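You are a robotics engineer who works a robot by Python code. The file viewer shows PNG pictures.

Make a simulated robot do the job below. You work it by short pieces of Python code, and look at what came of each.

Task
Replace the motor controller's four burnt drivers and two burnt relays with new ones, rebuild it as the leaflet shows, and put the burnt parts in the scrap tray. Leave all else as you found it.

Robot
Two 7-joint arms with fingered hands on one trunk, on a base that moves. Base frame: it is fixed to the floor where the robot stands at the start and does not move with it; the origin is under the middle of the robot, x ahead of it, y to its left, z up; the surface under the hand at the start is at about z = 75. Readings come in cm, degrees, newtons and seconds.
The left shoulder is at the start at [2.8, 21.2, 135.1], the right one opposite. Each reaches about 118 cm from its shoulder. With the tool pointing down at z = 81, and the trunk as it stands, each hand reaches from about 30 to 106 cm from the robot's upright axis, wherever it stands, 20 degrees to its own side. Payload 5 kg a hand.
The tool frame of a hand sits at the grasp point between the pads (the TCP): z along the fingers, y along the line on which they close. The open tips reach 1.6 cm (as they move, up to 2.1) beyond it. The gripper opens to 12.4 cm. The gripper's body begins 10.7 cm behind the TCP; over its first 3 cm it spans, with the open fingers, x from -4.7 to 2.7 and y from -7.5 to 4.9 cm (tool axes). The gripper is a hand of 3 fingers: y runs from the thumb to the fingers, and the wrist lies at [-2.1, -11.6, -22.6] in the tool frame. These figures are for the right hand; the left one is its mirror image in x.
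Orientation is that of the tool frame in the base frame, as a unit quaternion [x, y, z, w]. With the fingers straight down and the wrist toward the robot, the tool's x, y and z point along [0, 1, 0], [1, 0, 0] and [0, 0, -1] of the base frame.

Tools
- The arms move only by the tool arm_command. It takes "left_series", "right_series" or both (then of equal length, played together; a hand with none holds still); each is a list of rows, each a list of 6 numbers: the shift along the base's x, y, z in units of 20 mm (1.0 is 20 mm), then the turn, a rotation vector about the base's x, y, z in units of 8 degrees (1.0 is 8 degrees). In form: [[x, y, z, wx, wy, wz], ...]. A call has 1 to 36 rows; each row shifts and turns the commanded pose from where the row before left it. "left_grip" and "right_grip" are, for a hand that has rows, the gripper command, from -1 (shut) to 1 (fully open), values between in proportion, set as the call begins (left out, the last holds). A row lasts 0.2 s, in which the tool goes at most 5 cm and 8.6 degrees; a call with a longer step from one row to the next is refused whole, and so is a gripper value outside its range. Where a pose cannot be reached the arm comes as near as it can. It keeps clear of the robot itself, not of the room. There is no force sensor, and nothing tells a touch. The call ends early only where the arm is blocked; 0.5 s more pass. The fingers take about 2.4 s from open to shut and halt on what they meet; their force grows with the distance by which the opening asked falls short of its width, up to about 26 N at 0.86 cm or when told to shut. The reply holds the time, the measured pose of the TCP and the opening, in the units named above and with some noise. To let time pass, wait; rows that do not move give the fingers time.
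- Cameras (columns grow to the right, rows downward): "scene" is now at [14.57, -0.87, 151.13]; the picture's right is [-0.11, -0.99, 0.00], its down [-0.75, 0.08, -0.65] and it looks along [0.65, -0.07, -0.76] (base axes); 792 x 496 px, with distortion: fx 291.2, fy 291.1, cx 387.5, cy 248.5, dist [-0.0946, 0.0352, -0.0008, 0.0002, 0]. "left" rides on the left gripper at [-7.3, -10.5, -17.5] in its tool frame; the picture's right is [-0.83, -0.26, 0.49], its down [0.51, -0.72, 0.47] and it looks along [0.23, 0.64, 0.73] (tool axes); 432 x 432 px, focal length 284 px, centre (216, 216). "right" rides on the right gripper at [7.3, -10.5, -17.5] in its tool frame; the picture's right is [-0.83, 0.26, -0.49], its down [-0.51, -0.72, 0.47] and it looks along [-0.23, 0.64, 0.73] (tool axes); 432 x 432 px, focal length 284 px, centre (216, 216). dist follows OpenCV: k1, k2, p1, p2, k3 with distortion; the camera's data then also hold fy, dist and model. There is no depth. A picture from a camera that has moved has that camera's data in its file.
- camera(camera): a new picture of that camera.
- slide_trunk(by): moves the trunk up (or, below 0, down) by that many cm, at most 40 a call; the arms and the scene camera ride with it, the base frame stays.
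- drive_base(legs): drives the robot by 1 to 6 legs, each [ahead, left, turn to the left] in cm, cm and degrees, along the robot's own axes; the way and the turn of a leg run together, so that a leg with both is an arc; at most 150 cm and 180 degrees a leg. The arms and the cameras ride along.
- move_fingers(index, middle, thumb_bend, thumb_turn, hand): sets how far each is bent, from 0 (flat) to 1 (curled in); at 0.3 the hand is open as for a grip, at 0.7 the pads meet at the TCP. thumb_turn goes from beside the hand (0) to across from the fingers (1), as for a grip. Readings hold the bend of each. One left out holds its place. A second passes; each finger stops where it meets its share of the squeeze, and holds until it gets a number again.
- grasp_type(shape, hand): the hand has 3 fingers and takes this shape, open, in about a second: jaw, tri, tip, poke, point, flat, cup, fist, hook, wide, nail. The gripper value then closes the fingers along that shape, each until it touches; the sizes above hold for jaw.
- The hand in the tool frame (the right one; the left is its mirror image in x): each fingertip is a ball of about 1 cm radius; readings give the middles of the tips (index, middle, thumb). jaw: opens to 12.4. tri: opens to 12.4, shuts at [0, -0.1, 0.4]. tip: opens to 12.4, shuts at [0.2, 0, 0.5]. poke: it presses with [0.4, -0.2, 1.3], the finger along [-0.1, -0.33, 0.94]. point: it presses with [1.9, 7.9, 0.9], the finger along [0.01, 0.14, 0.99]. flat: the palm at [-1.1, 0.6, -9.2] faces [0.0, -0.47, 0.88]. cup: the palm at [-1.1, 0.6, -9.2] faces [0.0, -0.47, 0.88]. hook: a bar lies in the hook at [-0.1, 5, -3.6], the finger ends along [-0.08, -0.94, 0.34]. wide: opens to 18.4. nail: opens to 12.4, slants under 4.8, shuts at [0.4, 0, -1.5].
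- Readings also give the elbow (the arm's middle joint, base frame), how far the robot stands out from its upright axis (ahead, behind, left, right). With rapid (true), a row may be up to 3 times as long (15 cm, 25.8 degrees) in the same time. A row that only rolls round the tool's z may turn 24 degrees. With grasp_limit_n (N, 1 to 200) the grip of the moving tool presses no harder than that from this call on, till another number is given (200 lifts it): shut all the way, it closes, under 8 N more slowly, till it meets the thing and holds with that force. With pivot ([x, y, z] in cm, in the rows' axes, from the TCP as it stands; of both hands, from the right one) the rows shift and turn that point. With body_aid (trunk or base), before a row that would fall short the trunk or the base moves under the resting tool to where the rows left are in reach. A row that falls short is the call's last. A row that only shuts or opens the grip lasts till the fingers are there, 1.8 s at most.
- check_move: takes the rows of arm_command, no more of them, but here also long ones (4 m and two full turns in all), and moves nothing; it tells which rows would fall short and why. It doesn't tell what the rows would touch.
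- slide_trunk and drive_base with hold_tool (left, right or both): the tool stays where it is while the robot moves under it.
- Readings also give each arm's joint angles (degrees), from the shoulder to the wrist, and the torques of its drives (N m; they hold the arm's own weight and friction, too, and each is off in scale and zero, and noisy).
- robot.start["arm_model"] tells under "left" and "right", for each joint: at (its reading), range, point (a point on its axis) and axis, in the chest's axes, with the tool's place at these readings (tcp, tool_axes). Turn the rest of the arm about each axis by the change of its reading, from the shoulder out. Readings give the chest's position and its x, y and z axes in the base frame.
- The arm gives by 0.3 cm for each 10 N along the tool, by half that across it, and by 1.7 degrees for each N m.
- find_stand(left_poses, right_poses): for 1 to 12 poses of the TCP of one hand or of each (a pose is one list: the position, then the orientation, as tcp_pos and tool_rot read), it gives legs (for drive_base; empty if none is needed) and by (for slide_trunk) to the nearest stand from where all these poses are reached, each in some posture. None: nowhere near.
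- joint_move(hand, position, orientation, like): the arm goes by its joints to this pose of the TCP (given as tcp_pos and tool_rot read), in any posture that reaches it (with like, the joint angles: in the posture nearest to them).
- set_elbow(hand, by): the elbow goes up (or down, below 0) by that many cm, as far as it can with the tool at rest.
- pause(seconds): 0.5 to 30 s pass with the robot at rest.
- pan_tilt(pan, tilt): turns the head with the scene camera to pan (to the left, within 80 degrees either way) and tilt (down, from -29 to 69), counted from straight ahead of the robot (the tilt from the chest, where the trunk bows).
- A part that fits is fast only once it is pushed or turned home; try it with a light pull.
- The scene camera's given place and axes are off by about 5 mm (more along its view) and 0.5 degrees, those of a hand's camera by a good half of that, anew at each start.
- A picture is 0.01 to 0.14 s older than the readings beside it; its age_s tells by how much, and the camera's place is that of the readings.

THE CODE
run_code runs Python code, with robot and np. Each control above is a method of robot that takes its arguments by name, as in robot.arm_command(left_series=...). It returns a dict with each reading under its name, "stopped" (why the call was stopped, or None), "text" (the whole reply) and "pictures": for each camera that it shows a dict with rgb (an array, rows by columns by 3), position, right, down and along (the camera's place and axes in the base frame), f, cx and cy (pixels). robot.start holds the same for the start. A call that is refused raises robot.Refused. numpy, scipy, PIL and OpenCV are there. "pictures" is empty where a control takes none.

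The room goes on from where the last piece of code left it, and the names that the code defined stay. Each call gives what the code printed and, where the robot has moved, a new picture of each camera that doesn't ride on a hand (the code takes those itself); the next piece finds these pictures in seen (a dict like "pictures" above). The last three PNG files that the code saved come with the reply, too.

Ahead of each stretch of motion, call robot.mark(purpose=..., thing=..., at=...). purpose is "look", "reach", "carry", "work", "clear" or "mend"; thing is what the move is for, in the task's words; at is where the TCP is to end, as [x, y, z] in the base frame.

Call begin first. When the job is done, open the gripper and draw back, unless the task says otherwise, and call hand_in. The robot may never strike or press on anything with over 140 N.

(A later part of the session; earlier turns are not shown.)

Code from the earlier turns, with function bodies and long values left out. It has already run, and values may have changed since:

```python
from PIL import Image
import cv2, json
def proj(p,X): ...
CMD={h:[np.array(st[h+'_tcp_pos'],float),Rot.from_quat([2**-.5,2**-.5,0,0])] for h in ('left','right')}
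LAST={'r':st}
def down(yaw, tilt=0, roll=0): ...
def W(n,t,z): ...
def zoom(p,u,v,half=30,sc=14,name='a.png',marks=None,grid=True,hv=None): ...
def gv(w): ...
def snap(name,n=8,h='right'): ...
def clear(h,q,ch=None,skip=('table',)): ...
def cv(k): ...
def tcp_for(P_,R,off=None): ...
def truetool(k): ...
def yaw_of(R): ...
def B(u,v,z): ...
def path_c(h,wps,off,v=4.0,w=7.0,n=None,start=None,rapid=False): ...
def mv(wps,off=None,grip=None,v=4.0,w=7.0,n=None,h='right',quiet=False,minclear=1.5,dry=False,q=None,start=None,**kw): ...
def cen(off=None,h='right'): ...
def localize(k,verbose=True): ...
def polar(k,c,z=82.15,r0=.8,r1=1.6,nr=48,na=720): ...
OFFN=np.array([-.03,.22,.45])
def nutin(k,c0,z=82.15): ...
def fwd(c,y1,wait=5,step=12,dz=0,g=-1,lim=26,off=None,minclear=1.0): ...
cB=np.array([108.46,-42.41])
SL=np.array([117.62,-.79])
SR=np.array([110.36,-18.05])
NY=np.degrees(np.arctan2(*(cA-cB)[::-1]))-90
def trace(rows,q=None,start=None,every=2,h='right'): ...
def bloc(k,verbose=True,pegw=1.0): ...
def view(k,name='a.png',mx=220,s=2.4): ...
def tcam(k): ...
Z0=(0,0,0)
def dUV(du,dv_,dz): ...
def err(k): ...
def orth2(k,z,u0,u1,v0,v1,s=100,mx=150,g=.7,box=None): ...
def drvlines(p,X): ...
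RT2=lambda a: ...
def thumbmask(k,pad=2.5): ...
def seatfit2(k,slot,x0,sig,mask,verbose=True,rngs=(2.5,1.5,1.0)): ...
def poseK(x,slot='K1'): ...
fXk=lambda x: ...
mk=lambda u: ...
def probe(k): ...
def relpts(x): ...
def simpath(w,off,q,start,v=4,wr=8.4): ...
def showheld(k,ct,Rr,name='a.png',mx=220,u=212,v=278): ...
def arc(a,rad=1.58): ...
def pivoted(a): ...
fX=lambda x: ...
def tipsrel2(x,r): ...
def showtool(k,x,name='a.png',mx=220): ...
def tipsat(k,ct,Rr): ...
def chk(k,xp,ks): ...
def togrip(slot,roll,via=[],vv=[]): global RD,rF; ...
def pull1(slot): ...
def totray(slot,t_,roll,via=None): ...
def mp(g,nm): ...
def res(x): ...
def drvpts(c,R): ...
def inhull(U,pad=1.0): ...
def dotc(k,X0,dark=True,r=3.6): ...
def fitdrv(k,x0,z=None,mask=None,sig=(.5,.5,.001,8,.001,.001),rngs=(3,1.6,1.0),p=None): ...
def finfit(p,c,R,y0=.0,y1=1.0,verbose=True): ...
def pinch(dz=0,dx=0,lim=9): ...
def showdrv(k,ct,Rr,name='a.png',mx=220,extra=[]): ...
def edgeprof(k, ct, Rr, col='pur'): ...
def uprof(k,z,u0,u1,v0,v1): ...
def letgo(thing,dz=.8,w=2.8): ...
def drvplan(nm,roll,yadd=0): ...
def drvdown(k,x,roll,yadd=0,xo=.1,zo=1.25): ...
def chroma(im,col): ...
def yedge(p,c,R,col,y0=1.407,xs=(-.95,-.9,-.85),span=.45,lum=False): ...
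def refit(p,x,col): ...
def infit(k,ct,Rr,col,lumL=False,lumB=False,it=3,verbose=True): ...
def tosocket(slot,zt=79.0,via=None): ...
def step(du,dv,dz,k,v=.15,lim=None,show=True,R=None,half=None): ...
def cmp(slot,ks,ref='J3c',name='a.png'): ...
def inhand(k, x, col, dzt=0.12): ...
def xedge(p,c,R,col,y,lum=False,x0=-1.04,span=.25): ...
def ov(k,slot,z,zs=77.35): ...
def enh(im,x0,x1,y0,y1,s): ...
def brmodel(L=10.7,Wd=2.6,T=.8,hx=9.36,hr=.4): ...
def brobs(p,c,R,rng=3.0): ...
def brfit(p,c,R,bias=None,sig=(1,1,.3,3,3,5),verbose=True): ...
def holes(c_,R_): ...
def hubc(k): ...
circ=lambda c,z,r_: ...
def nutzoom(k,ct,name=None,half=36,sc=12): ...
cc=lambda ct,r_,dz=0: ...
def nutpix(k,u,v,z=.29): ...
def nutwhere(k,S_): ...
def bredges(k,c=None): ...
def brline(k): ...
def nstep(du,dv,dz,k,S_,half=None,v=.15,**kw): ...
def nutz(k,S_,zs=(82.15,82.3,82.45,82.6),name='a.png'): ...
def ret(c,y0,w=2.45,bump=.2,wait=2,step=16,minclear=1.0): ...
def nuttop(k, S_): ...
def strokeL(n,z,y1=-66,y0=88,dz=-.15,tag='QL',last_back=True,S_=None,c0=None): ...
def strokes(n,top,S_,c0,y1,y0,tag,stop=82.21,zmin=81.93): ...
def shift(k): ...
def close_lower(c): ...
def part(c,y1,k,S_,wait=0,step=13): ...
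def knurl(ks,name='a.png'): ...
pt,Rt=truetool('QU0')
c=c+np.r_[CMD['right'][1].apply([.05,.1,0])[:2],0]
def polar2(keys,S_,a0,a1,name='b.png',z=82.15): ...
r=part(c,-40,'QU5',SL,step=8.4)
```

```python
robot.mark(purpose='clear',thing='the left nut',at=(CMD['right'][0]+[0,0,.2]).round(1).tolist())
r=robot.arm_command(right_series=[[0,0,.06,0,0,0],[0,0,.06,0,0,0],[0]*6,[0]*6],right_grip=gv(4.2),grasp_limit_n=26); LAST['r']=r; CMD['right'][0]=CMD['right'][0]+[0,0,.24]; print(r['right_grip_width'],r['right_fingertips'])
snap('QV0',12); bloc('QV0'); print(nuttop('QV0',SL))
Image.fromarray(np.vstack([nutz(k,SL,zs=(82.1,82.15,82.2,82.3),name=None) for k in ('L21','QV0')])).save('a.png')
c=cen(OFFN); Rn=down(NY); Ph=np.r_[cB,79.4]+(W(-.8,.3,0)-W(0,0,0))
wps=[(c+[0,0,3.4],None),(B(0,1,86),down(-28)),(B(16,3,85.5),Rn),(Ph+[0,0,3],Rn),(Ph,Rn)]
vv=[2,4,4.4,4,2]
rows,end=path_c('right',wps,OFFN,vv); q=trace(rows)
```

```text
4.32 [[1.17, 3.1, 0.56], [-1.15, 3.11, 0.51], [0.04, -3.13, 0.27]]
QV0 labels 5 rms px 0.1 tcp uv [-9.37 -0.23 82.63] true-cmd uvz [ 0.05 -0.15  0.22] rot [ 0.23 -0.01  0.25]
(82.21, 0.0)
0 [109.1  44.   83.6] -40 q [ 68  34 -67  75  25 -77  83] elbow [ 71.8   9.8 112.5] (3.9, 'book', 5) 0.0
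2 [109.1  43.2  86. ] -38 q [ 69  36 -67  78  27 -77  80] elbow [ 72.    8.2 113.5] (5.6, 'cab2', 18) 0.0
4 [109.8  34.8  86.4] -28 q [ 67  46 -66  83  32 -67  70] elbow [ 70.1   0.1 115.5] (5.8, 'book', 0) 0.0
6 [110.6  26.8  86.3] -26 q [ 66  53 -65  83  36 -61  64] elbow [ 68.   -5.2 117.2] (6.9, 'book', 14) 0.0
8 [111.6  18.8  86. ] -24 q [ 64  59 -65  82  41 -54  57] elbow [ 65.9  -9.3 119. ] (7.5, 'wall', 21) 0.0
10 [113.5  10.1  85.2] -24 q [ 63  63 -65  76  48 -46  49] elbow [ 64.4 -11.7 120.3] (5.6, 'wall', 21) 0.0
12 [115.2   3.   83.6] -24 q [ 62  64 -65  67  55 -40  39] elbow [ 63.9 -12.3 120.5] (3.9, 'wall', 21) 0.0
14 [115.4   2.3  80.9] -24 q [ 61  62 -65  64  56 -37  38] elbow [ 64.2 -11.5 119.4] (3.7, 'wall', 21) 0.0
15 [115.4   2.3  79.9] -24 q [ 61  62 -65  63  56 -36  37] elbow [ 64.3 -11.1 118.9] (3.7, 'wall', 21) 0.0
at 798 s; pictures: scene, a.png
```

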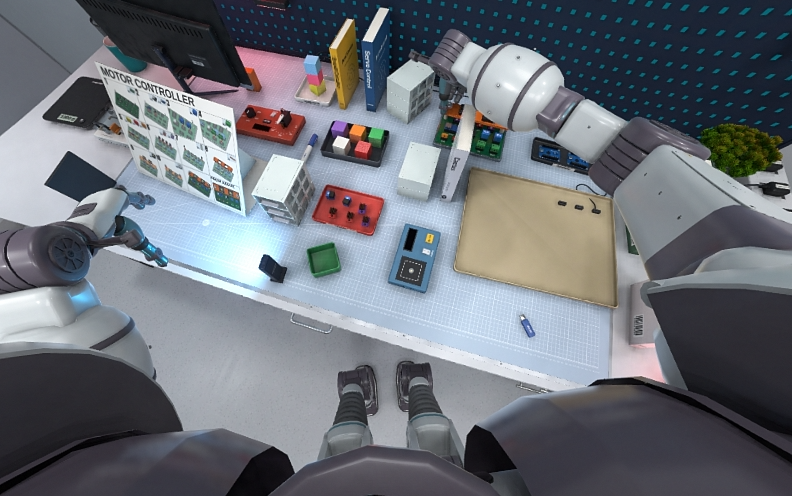

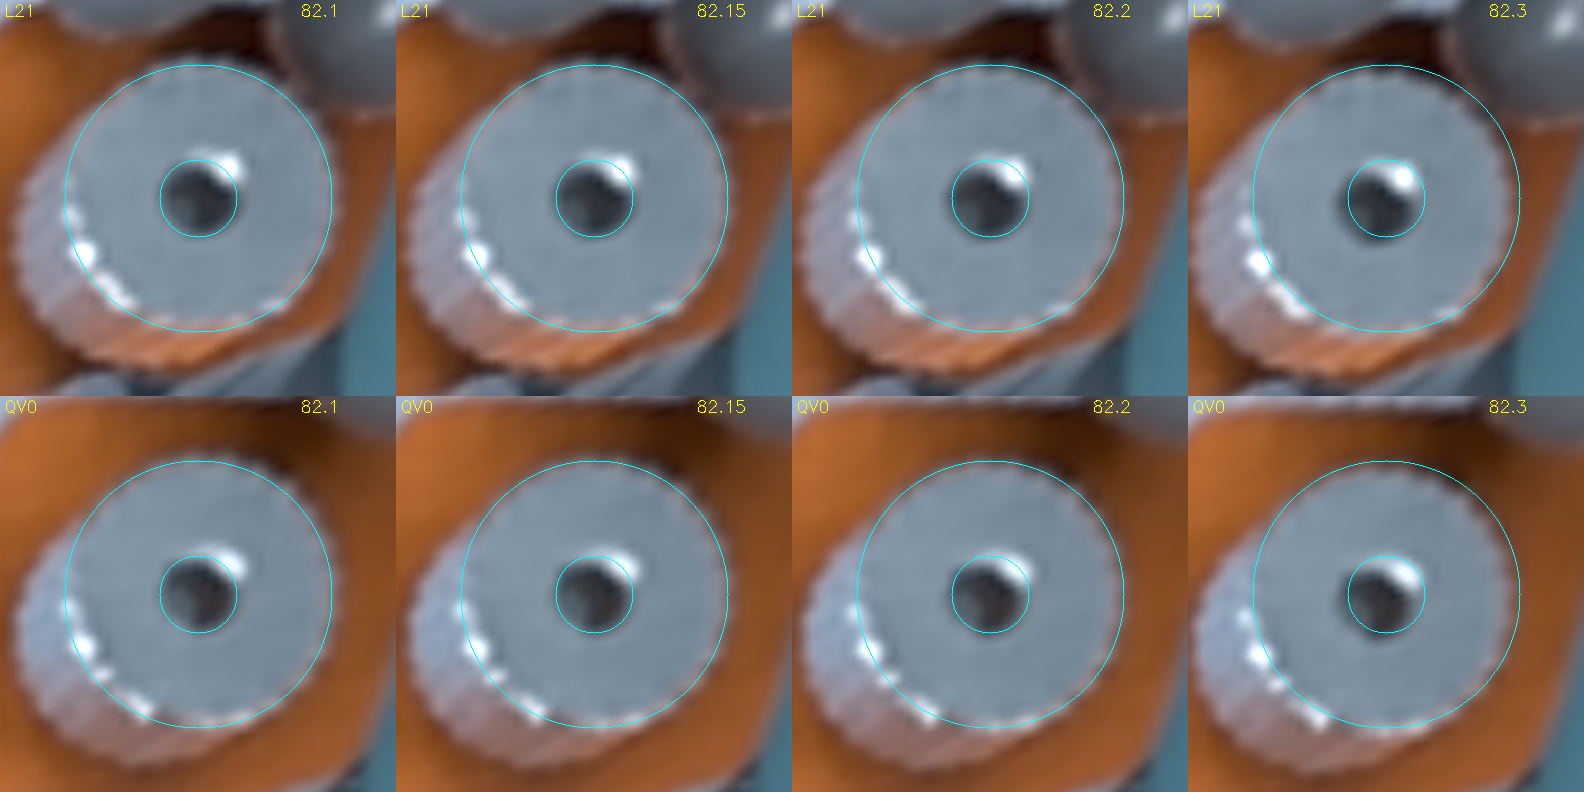

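```python
robot.mark(purpose='reach',thing='the right nut',at=tcp_for(np.r_[cB,76.13],Rn,OFFN).round(1).tolist())
r=mv(wps,OFFN,v=vv); rF=r
snap('S6',12); localize('S6'); cn=nutin('S6',cB,76.33)
p=cv('S6'); uv=np.ravel(proj(p,np.r_[cn,76.33][None]))
zoom(p,uv[0],uv[1],34,14,'a.png',marks=[proj(p,circ(cn,76.33,1.22)),proj(p,circ(cn,76.33,.36))]); view('S6','b.png')
```

```text
sim rows 16 min clear (3.7, 'wall', 21) at 13 ikerr 0.01 limit margin [101.  57.  80.  61. 108.  37.  89.] end q [ 61.  62. -65.  63.  56. -36.  37.] elbow [ 64.3 -11.1 118.9]
right t 801.6 tcp [107.56, -41.59, 80.09] err [-0.08  0.12  0.24] [ 0.2  0.1 -0.2] w 4.41 elbow [55.1, -34.75, 118.91] q [60.4, 61.7, -64.7, 63.4, 55.3, -37.3, 37.9]
   tips [1.17, 3.1, 0.56] [0.04, -3.13, 0.27] tq [27.15, 26.56, 16.84, 1.32, -0.19, 0.68, 0.31]
S6 pegs 16 rms 0.13 dv [-0.03  0.04 -0.06  0.03  0.05 -0.03] true [107.56 -41.52  80.05] true-cmd [-0.08  0.19  0.2 ] [ 0.1   0.31 -0.23]
S6 nut [108.51 -42.42] in tool [-0.43  1.25  3.71] true-cmd [-0.08  0.19  0.2 ]
zoom origin 174 246 scale 14
at 802 s; pictures: scene, a.png, b.png
```

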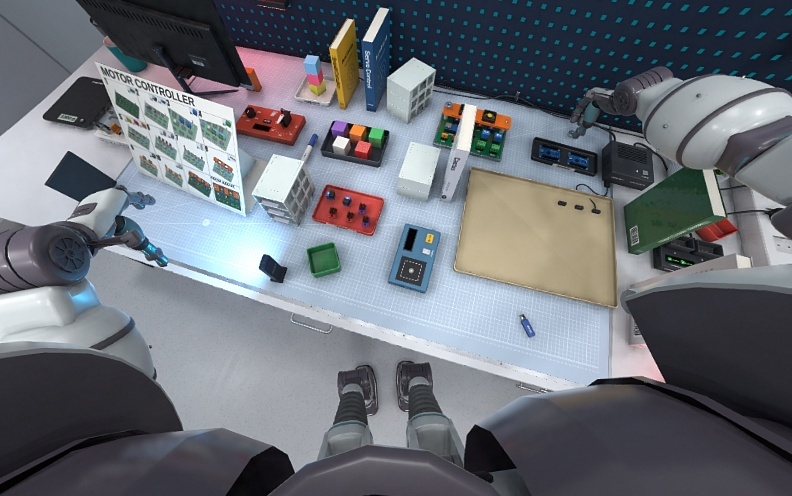

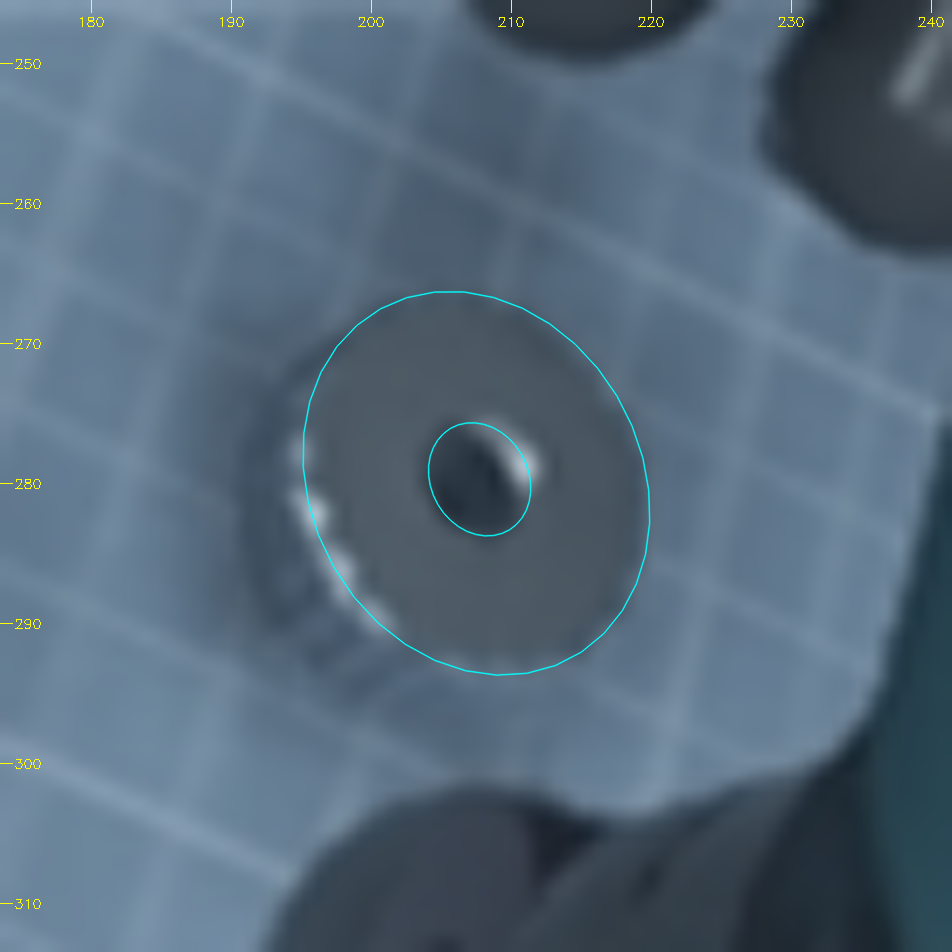

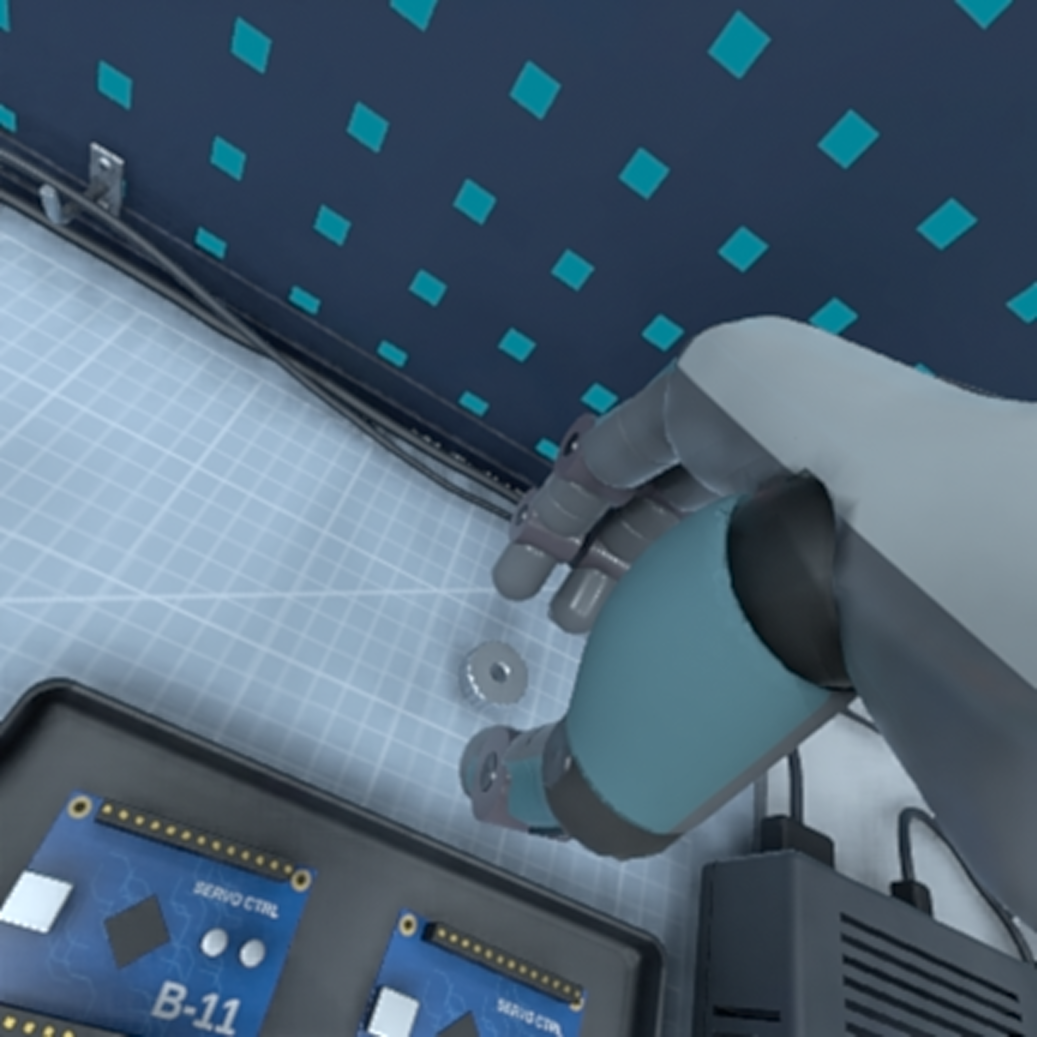

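```python
e_=np.array([-.08,.16,0.2]); Pn=np.r_[cn,76.11]-e_+Rn.apply([0,.06,0])
r=mv([(Pn+[0,0,1.8],Rn),(Pn,Rn)],OFFN,v=[1,.7],grip=gv(3.0)); rF=r
snap('S7',12); localize('S7'); cn2=nutin('S7',cn,76.33)
pt,Rt=truetool('S7'); ctN=Rt.inv().apply(np.r_[cn2,76.33]-pt); nutzoom('S7',ctN,'a.png')
```

```text
sim rows 6 min clear (2.2, 'btray', 20) at 5 ikerr 0.01 limit margin [109.  81.  82.  54. 106.  79. 136.] end q [ 60.  58. -65.  56.  58. -33.  33.] elbow [ 65.2  -8.7 116.8]
right t 803.1 tcp [108.36, -42.38, 76.7] err [-0.1   0.11  0.34] [ 0.   0.2 -0.2] w 2.97 elbow [56.81, -33.24, 116.65] q [59.8, 57.9, -64.5, 56.4, 57.1, -34.2, 33.9]
   tips [1.23, 2.45, 0.46] [0.0, -2.57, 0.37] tq [28.2, 26.01, 15.49, 2.6, -0.12, 0.81, 0.36]
S7 pegs 11 rms 0.12 dv [-0.02  0.03 -0.02 -0.05  0.07  0.02] true [108.4  -42.34  76.66] true-cmd [-0.06  0.15  0.3 ] [ 0.04  0.26 -0.24]
S7 nut [108.58 -42.51] in tool [-0.07  0.24  0.33] true-cmd [-0.06  0.15  0.3 ]
zoom origin 183 240 scale 12
at 803 s; pictures: scene, a.png
```

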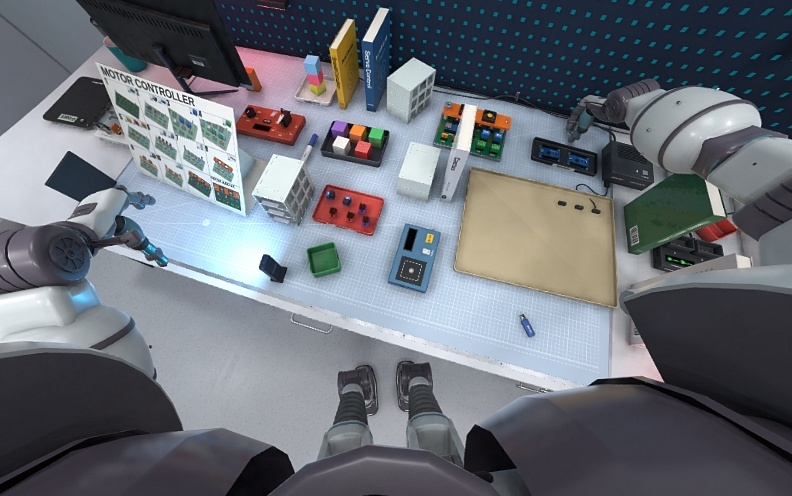

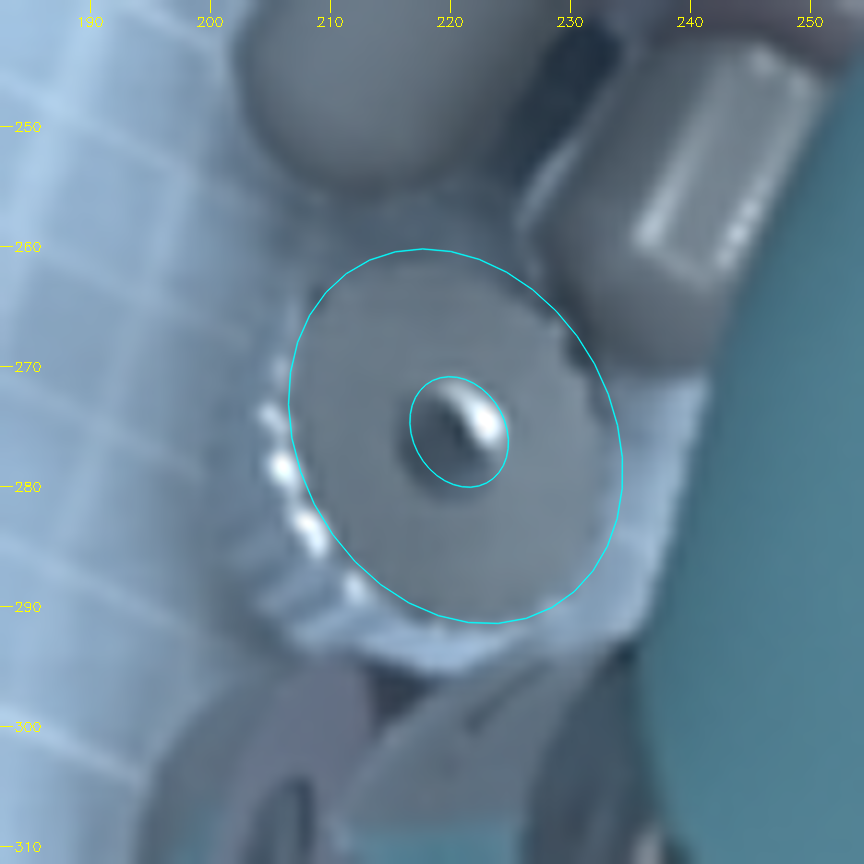

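```python
r=robot.arm_command(right_series=[[0]*6]*4,right_grip=-1,grasp_limit_n=10); LAST['r']=r; print(r['t'],r['right_grip_width'],r['right_fingertips'])
snap('S8',12); localize('S8'); cn3=nutin('S8',cn2,76.33); pt,Rt=truetool('S8'); ctN=Rt.inv().apply(np.r_[cn3,76.33]-pt); nutzoom('S8',ctN,'a.png')
c=cen(OFFN); R92=down(90); Ph=np.r_[110.33,-18.2,84.25]
wps=[(c+[0,0,4],None),(W(113,5,85.5),down(0)),(W(110,15,86),down(48)),(Ph+[0,0,1.2],R92),(Ph,R92)]
vv=[1.5,3,3,3,1]
rows,end=path_c('right',wps,OFFN,vv,8.4); q=trace(rows)
```

```text
804.4 1.47 [[1.21, 1.78, 0.46], [-1.12, 1.74, 0.51], [0.04, -1.93, 0.44]]
S8 pegs 11 rms 0.14 dv [-0.2   0.01 -0.08 -0.    0.11 -0.05] true [108.29 -42.25  76.68] true-cmd [-0.16  0.24  0.32] [ 0.11  0.42 -0.25]
S8 nut [108.58 -42.5 ] in tool [-0.11  0.37  0.35] true-cmd [-0.16  0.24  0.32]
zoom origin 183 240 scale 12
0 [116.5   1.8  77. ] -24 q [ 60  58 -64  56  58 -34  33] elbow [ 65.1  -9.  117. ] (2.6, 'wall', 21) 0.0
2 [116.5   1.8  79.8] -24 q [ 61  60 -64  60  57 -36  34] elbow [ 64.8 -10.2 118.3] (2.6, 'wall', 21) 0.0
4 [114.5   3.1  84.2] -10 q [ 62  65 -64  66  70 -36  15] elbow [ 63.3 -13.2 121. ] (4.7, 'wall', 21) 0.0
6 [112.3   6.1  86.1] 6 q [ 61  67 -62  69  86 -37 -10] elbow [ 62.8 -14.  121.7] (7.0, 'wall', 18) 0.0
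8 [111.3   9.4  86.3] 23 q [ 61  64 -59  67  98 -43 -35] elbow [ 63.7 -12.6 120.6] (8.3, 'wall', 18) 0.0
10 [110.4  12.9  86.4] 39 q [ 62  60 -57  63 105 -52 -54] elbow [ 65.3 -10.2 119.3] (9.7, 'wall', 18) 0.0
12 [109.6  16.8  86.4] 56 q [ 65  55 -57  58 107 -62 -70] elbow [ 67.5  -6.6 118.3] (10.4, 'wall', 17) 0.0
14 [109.1  21.9  86.3] 72 q [ 69  49 -58  51 107 -73 -83] elbow [ 70.4  -1.4 117.6] (7.7, 'wall', 2) 0.0
16 [109.   24.8  85.9] 89 q [ 74  41 -60  41 106 -83 -99] elbow [ 73.    4.7 117.9] (4.8, 'wall', 2) 0.0
18 [109.   24.8  84.7] 90 q [  74   40  -60   38  106  -84 -102] elbow [ 73.3   5.9 117.6] (4.6, 'wall', 2) 0.0
at 804 s; pictures: scene, a.png
```

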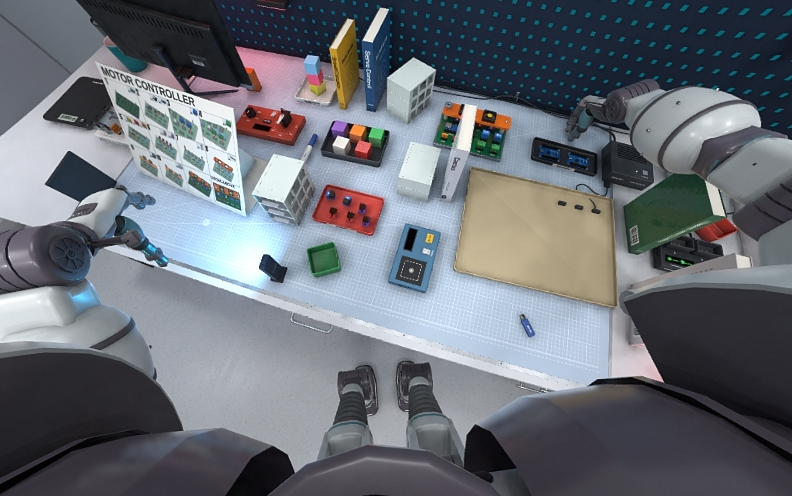

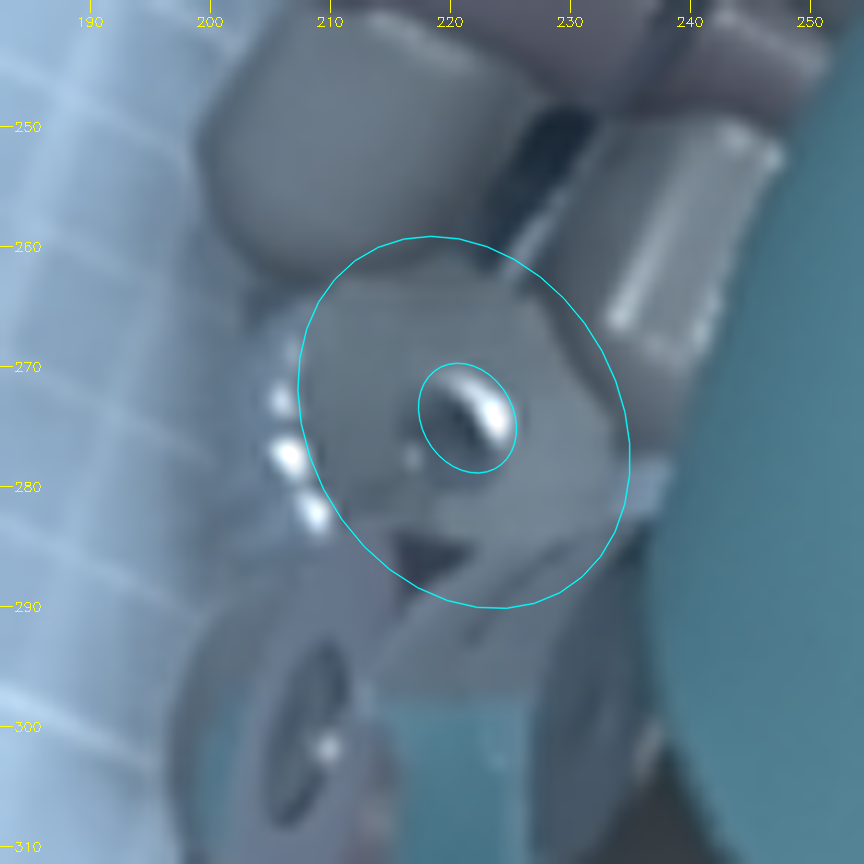

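```python
robot.mark(purpose='carry',thing='the right nut onto its stud',at=tcp_for(Ph-[0,0,2.1],R92,OFFN).round(1).tolist())
r=mv(wps,OFFN,v=vv,w=8.4); rF=r
snap('T0',16); bloc('T0'); print(r['right_fingertips'])
ctN=nutpix('T0',220.2,275.3,z=.33)
p=cv('T0'); pT=tcam('T0'); pg=dict(p); pg['rgb']=(255*np.clip(p['rgbf']/170,0,1)**.85).astype(np.uint8)
zoom(pg,213,278,32,15,'a.png',marks=[proj(pT,cc(ctN,1.22)),proj(pT,cc(ctN,.36)),proj(p,circ(SR,81.6,.25)),proj(p,circ(SR,80.8,.4))])
def bredgesR(k):
    ims=orth2(k,80.8,5,11.8,-3.4,3.4,s=110,mx=230,g=.9,box=[(-10.8,10.8,-2.6,2.6)])
    cv2.circle(ims,(int((9.36-5)*110),int(3.4*110)),44,(0,255,255),1); return ims
Image.fromarray(np.hstack([bredgesR('T0'),bredgesR('P6')])).save('b.png'); view('T0','c.png')
```

```text
sim rows 19 min clear (2.6, 'wall', 21) at 0 ikerr 0.01 limit margin [96. 63. 83. 36. 57. 31. 70.] end q [  74.   40.  -60.   38.  106.  -84. -102.] elbow [ 73.3   5.9 117.6]
right t 808.7 tcp [110.31, -18.36, 84.97] err [0.01 0.06 0.27] [-0.2  0.  -0.1] w 1.44 elbow [69.57, -22.8, 117.48] q [73.4, 40.4, -59.5, 39.5, 105.0, -83.8, -100.5]
   tips [1.21, 1.78, 0.46] [0.04, -1.93, 0.44] tq [38.36, 15.38, 12.08, 5.22, 1.42, -0.77, 0.37]
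T0 labels 6 rms px 0.08 tcp uv [ 9.66  0.01 84.92] true-cmd uvz [-0.07 -0.08  0.22] rot [-0.18 -0.05  0.06]
[[1.21, 1.78, 0.46], [-1.34, 1.62, 0.54], [0.04, -1.93, 0.44]]
zoom origin 181 246 scale 15
at 809 s; pictures: scene, a.png, b.png, c.png
```

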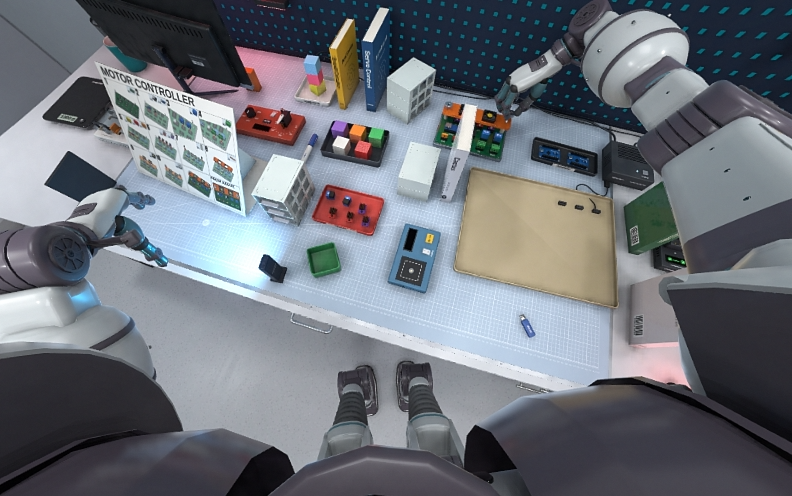

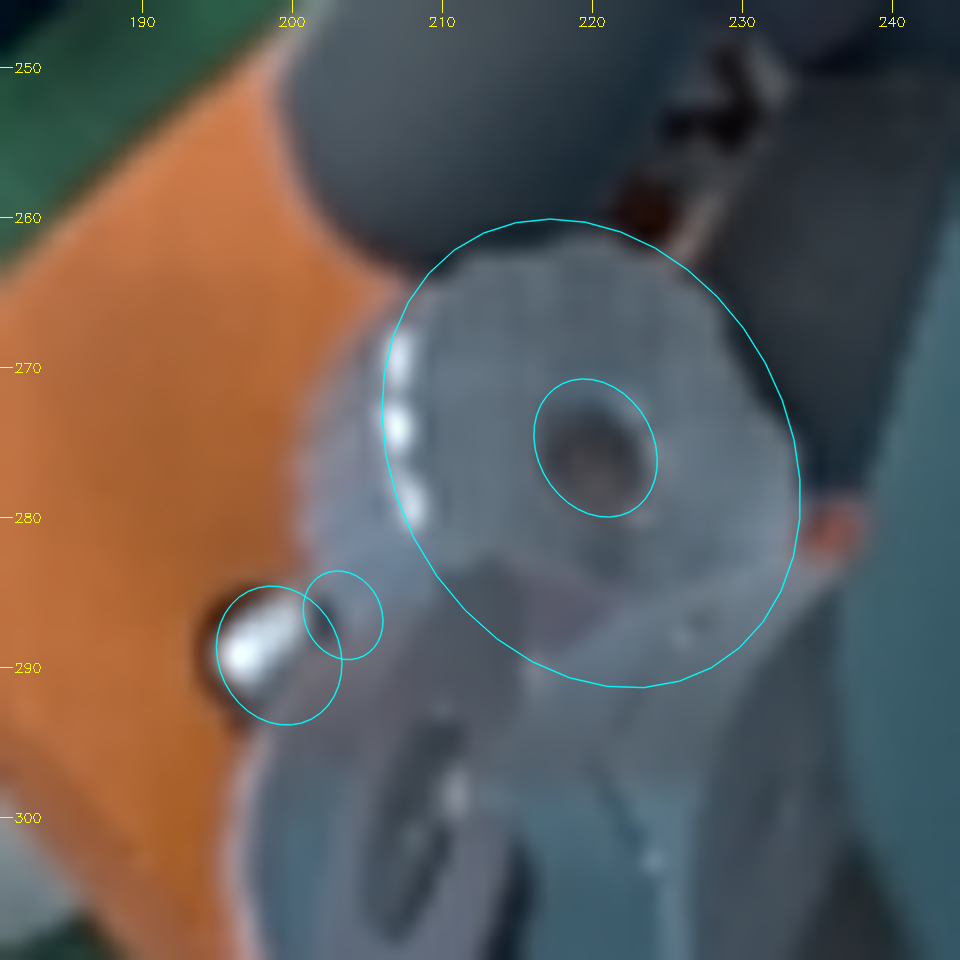

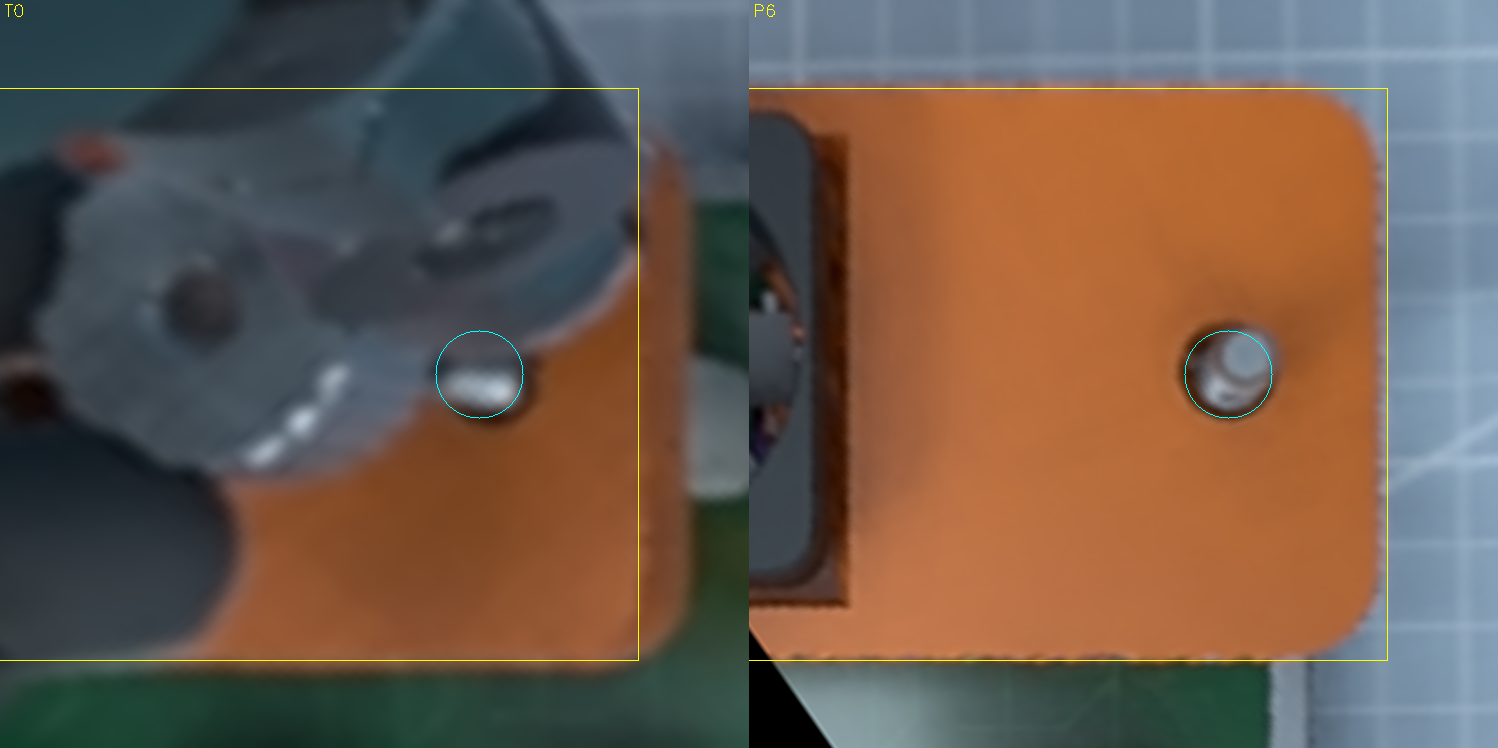

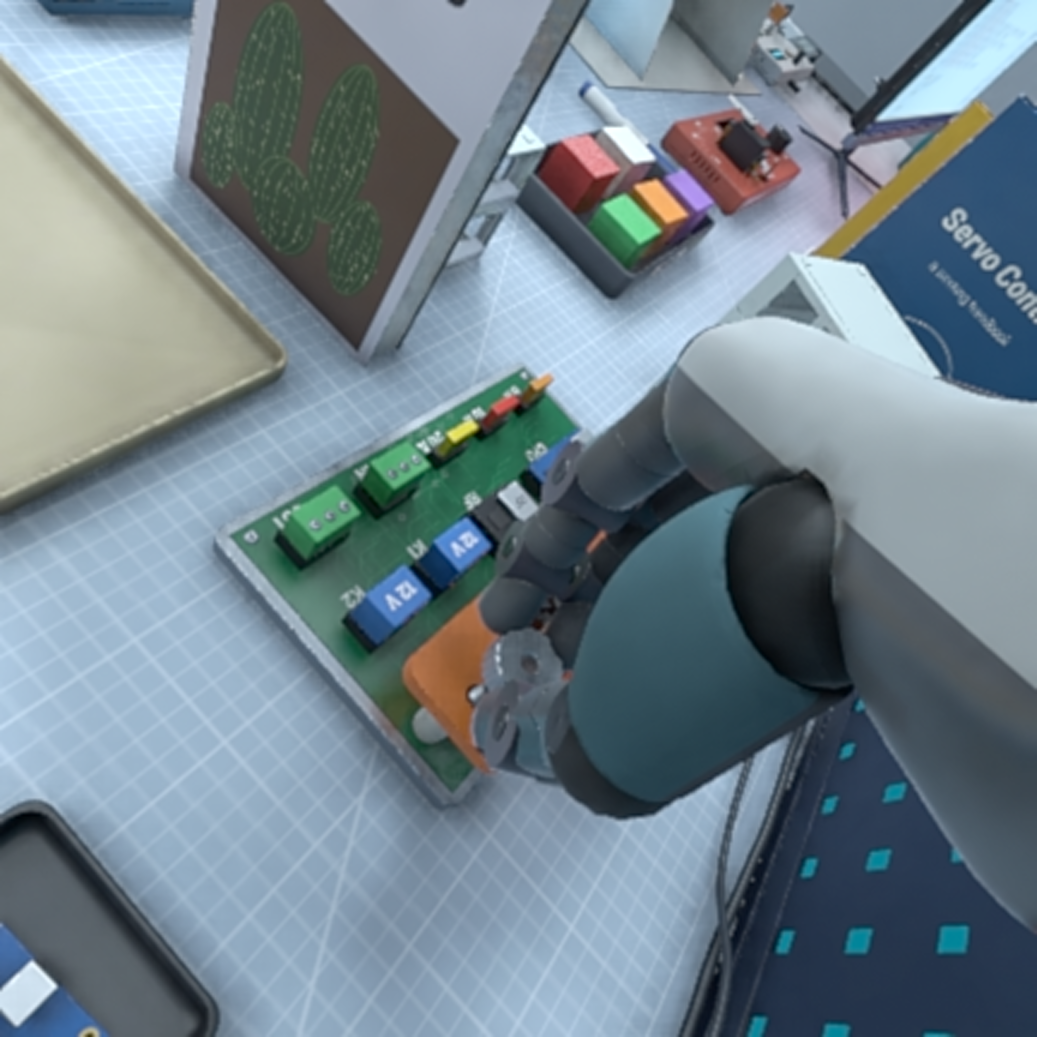

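```python
SRq=SR+dUV(.05,-.05,0)[:2]; ctN=nutpix('T0',220.7,275.5,z=.33); b=nutwhere('T0',SRq)
d=-np.r_[b[:2]-SRq,0]; p0=CMD['right'][0]; dz=81.78-b[2]
r=mv([(p0+d+[0,0,dz/2],None),(p0+d+[0,0,dz],None)],Z0,v=[.6,.4],quiet=True); rF=r
snap('T1',12); bloc('T1'); b=nutwhere('T1',SRq); print(r['right_fingertips'])
nutzoom('T1',ctN,'a.png')
```

```text
nut underside - stud (u,v), z [ 0.01  0.04 83.26] xy [ 0.03 -0.02]
T1 labels 6 rms px 0.08 tcp uv [ 9.64 -0.05 83.46] true-cmd uvz [-0.07 -0.11  0.25] rot [-0.18 -0.06 -0.05]
   nut underside - stud (u,v), z [-0.01 -0.03 81.8 ] xy [-0.02  0.02]
[[1.21, 1.78, 0.46], [-1.34, 1.62, 0.54], [0.04, -1.93, 0.44]]
zoom origin 183 240 scale 12
at 810 s; pictures: scene, a.png
```

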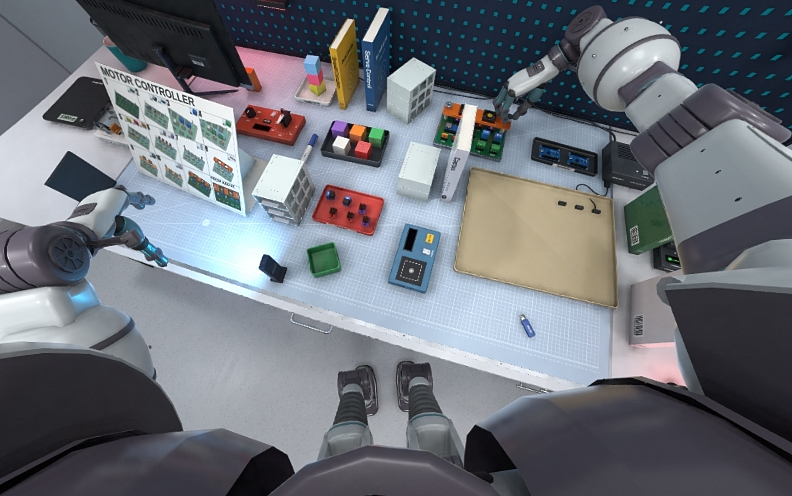

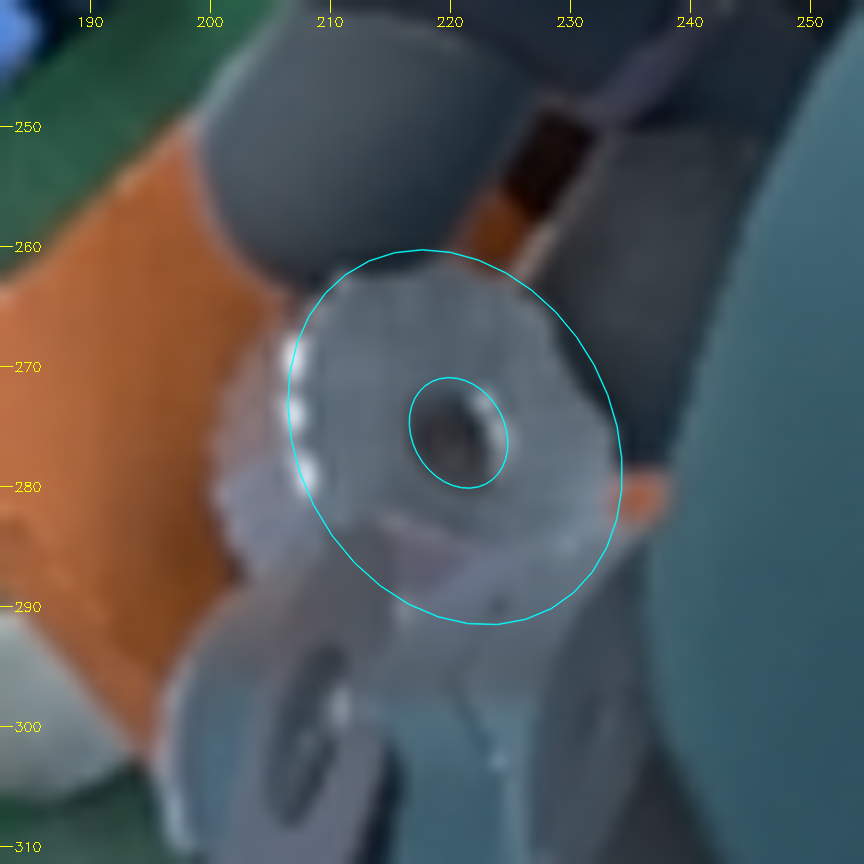

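```python
r=nstep(0,.01,-.75,'T2',SRq,v=.18)
nutz('T2',SRq,name='b.png')
```

```text
T2 labels 5 rms px 0.08 tcp uv [ 9.6  -0.01 82.82] true-cmd uvz [-0.12 -0.07  0.36] rot [-0.19 -0.11 -0.06]
   nut underside - stud (u,v), z [-0.05  0.02 81.16] xy [0.04 0.04]
   F [-3.04 -0.38 -0.54 -0.46 -0.44 -0.18] [[1.24, 1.58, 0.53], [-1.34, 1.62, 0.54], [0.04, -1.93, 0.44]]
zoom origin 183 240 scale 12
at 812 s; pictures: scene, a.png, b.png
```

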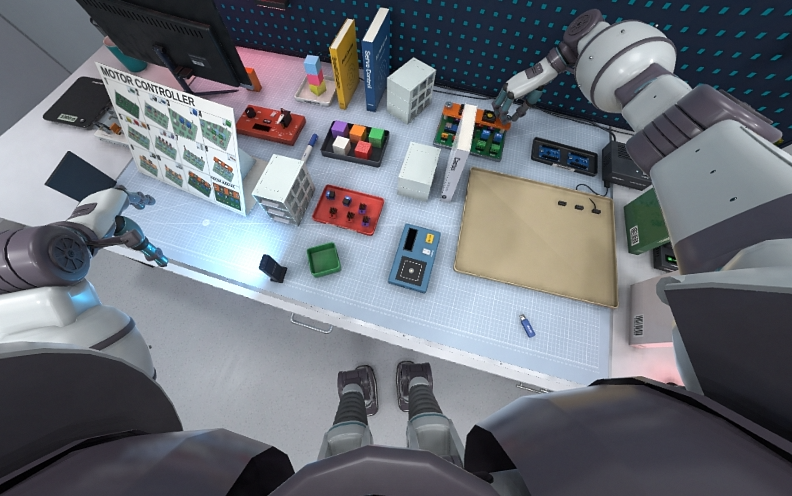

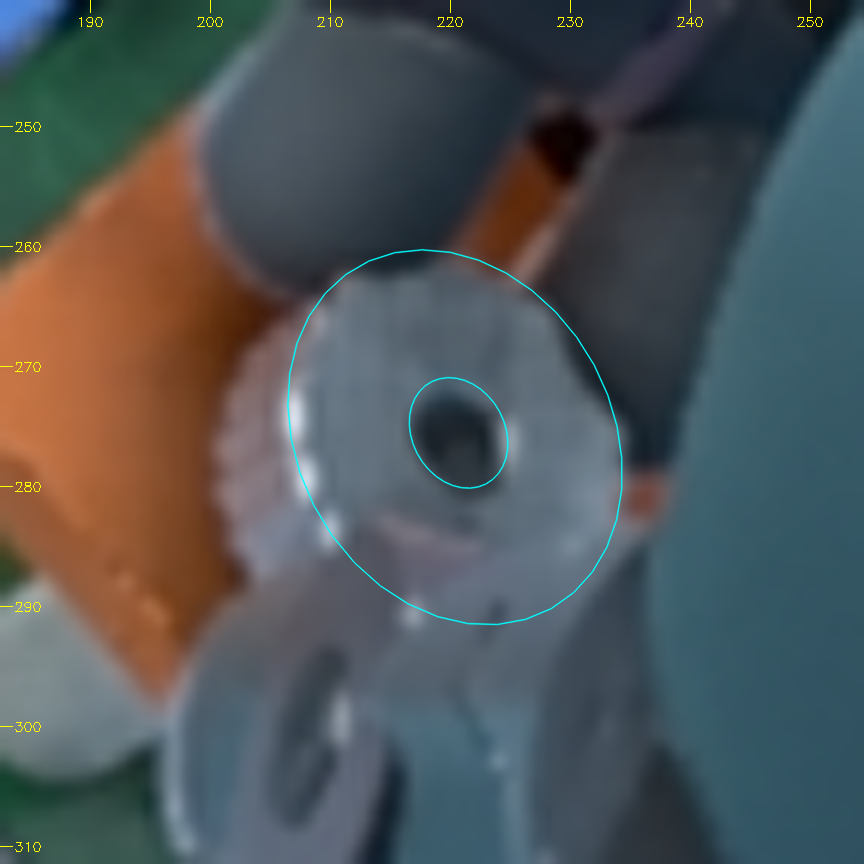

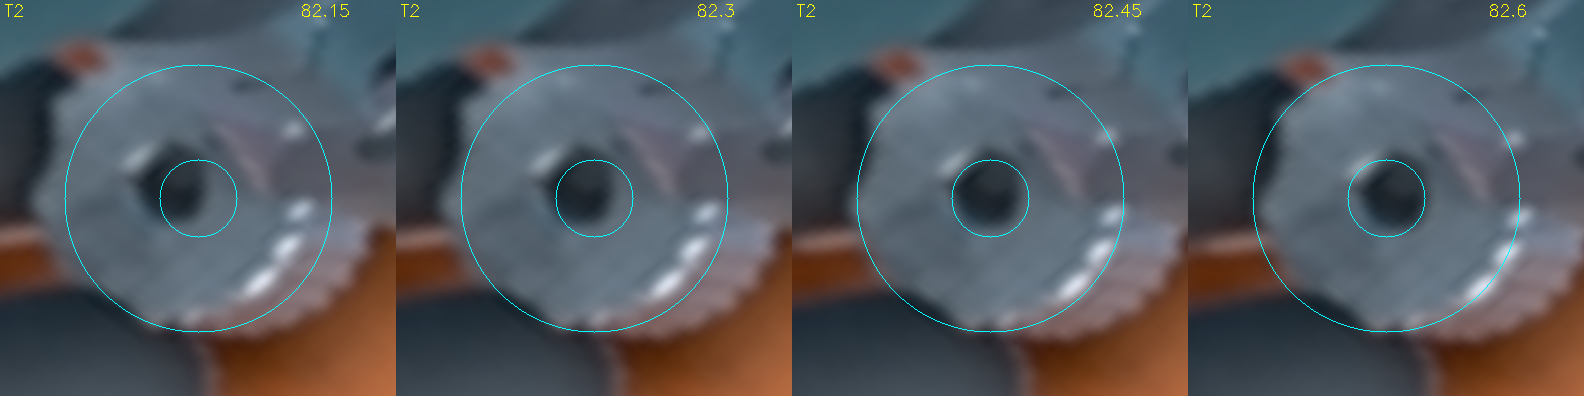

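```python
c=cen(OFFN); print(c)
robot.mark(purpose='work',thing='screw the right nut down',at=CMD['right'][0].round(1).tolist())
cR=np.array([110.31,-18.2,c[2]])
r=fwd(cR,-85,wait=0,step=12,dz=-.15,lim=18)
snap('T3',10); bloc('T3'); print(nuttop('T3',SR),clear('right',np.array(r['right_joint angles'])))
pt,Rt=truetool('T3'); print('stud in tool',Rt.inv().apply(np.r_[SR,82.45]-pt).round(2))
nutz('T3',SR)
```

```text
[110.31001957 -18.18111482  82.01676123]
fwd t 815.2 err [-0.06  0.1   0.49] w 1.33 [[1.32, 1.59, 0.49], [-1.16, 1.49, 0.54], [0.15, -1.85, 0.39]] elbow 110.33
T3 labels 0 rms px None tcp uv [ 9.25 -0.12 82.69] true-cmd uvz [-0.06 -0.06  0.37] rot [ 0.04 -0.33  0.02]
(82.23, 0.04) (4.8, 'book', 0)
stud in tool [0.05 0.16 0.24]
at 815 s; pictures: scene, a.png
```

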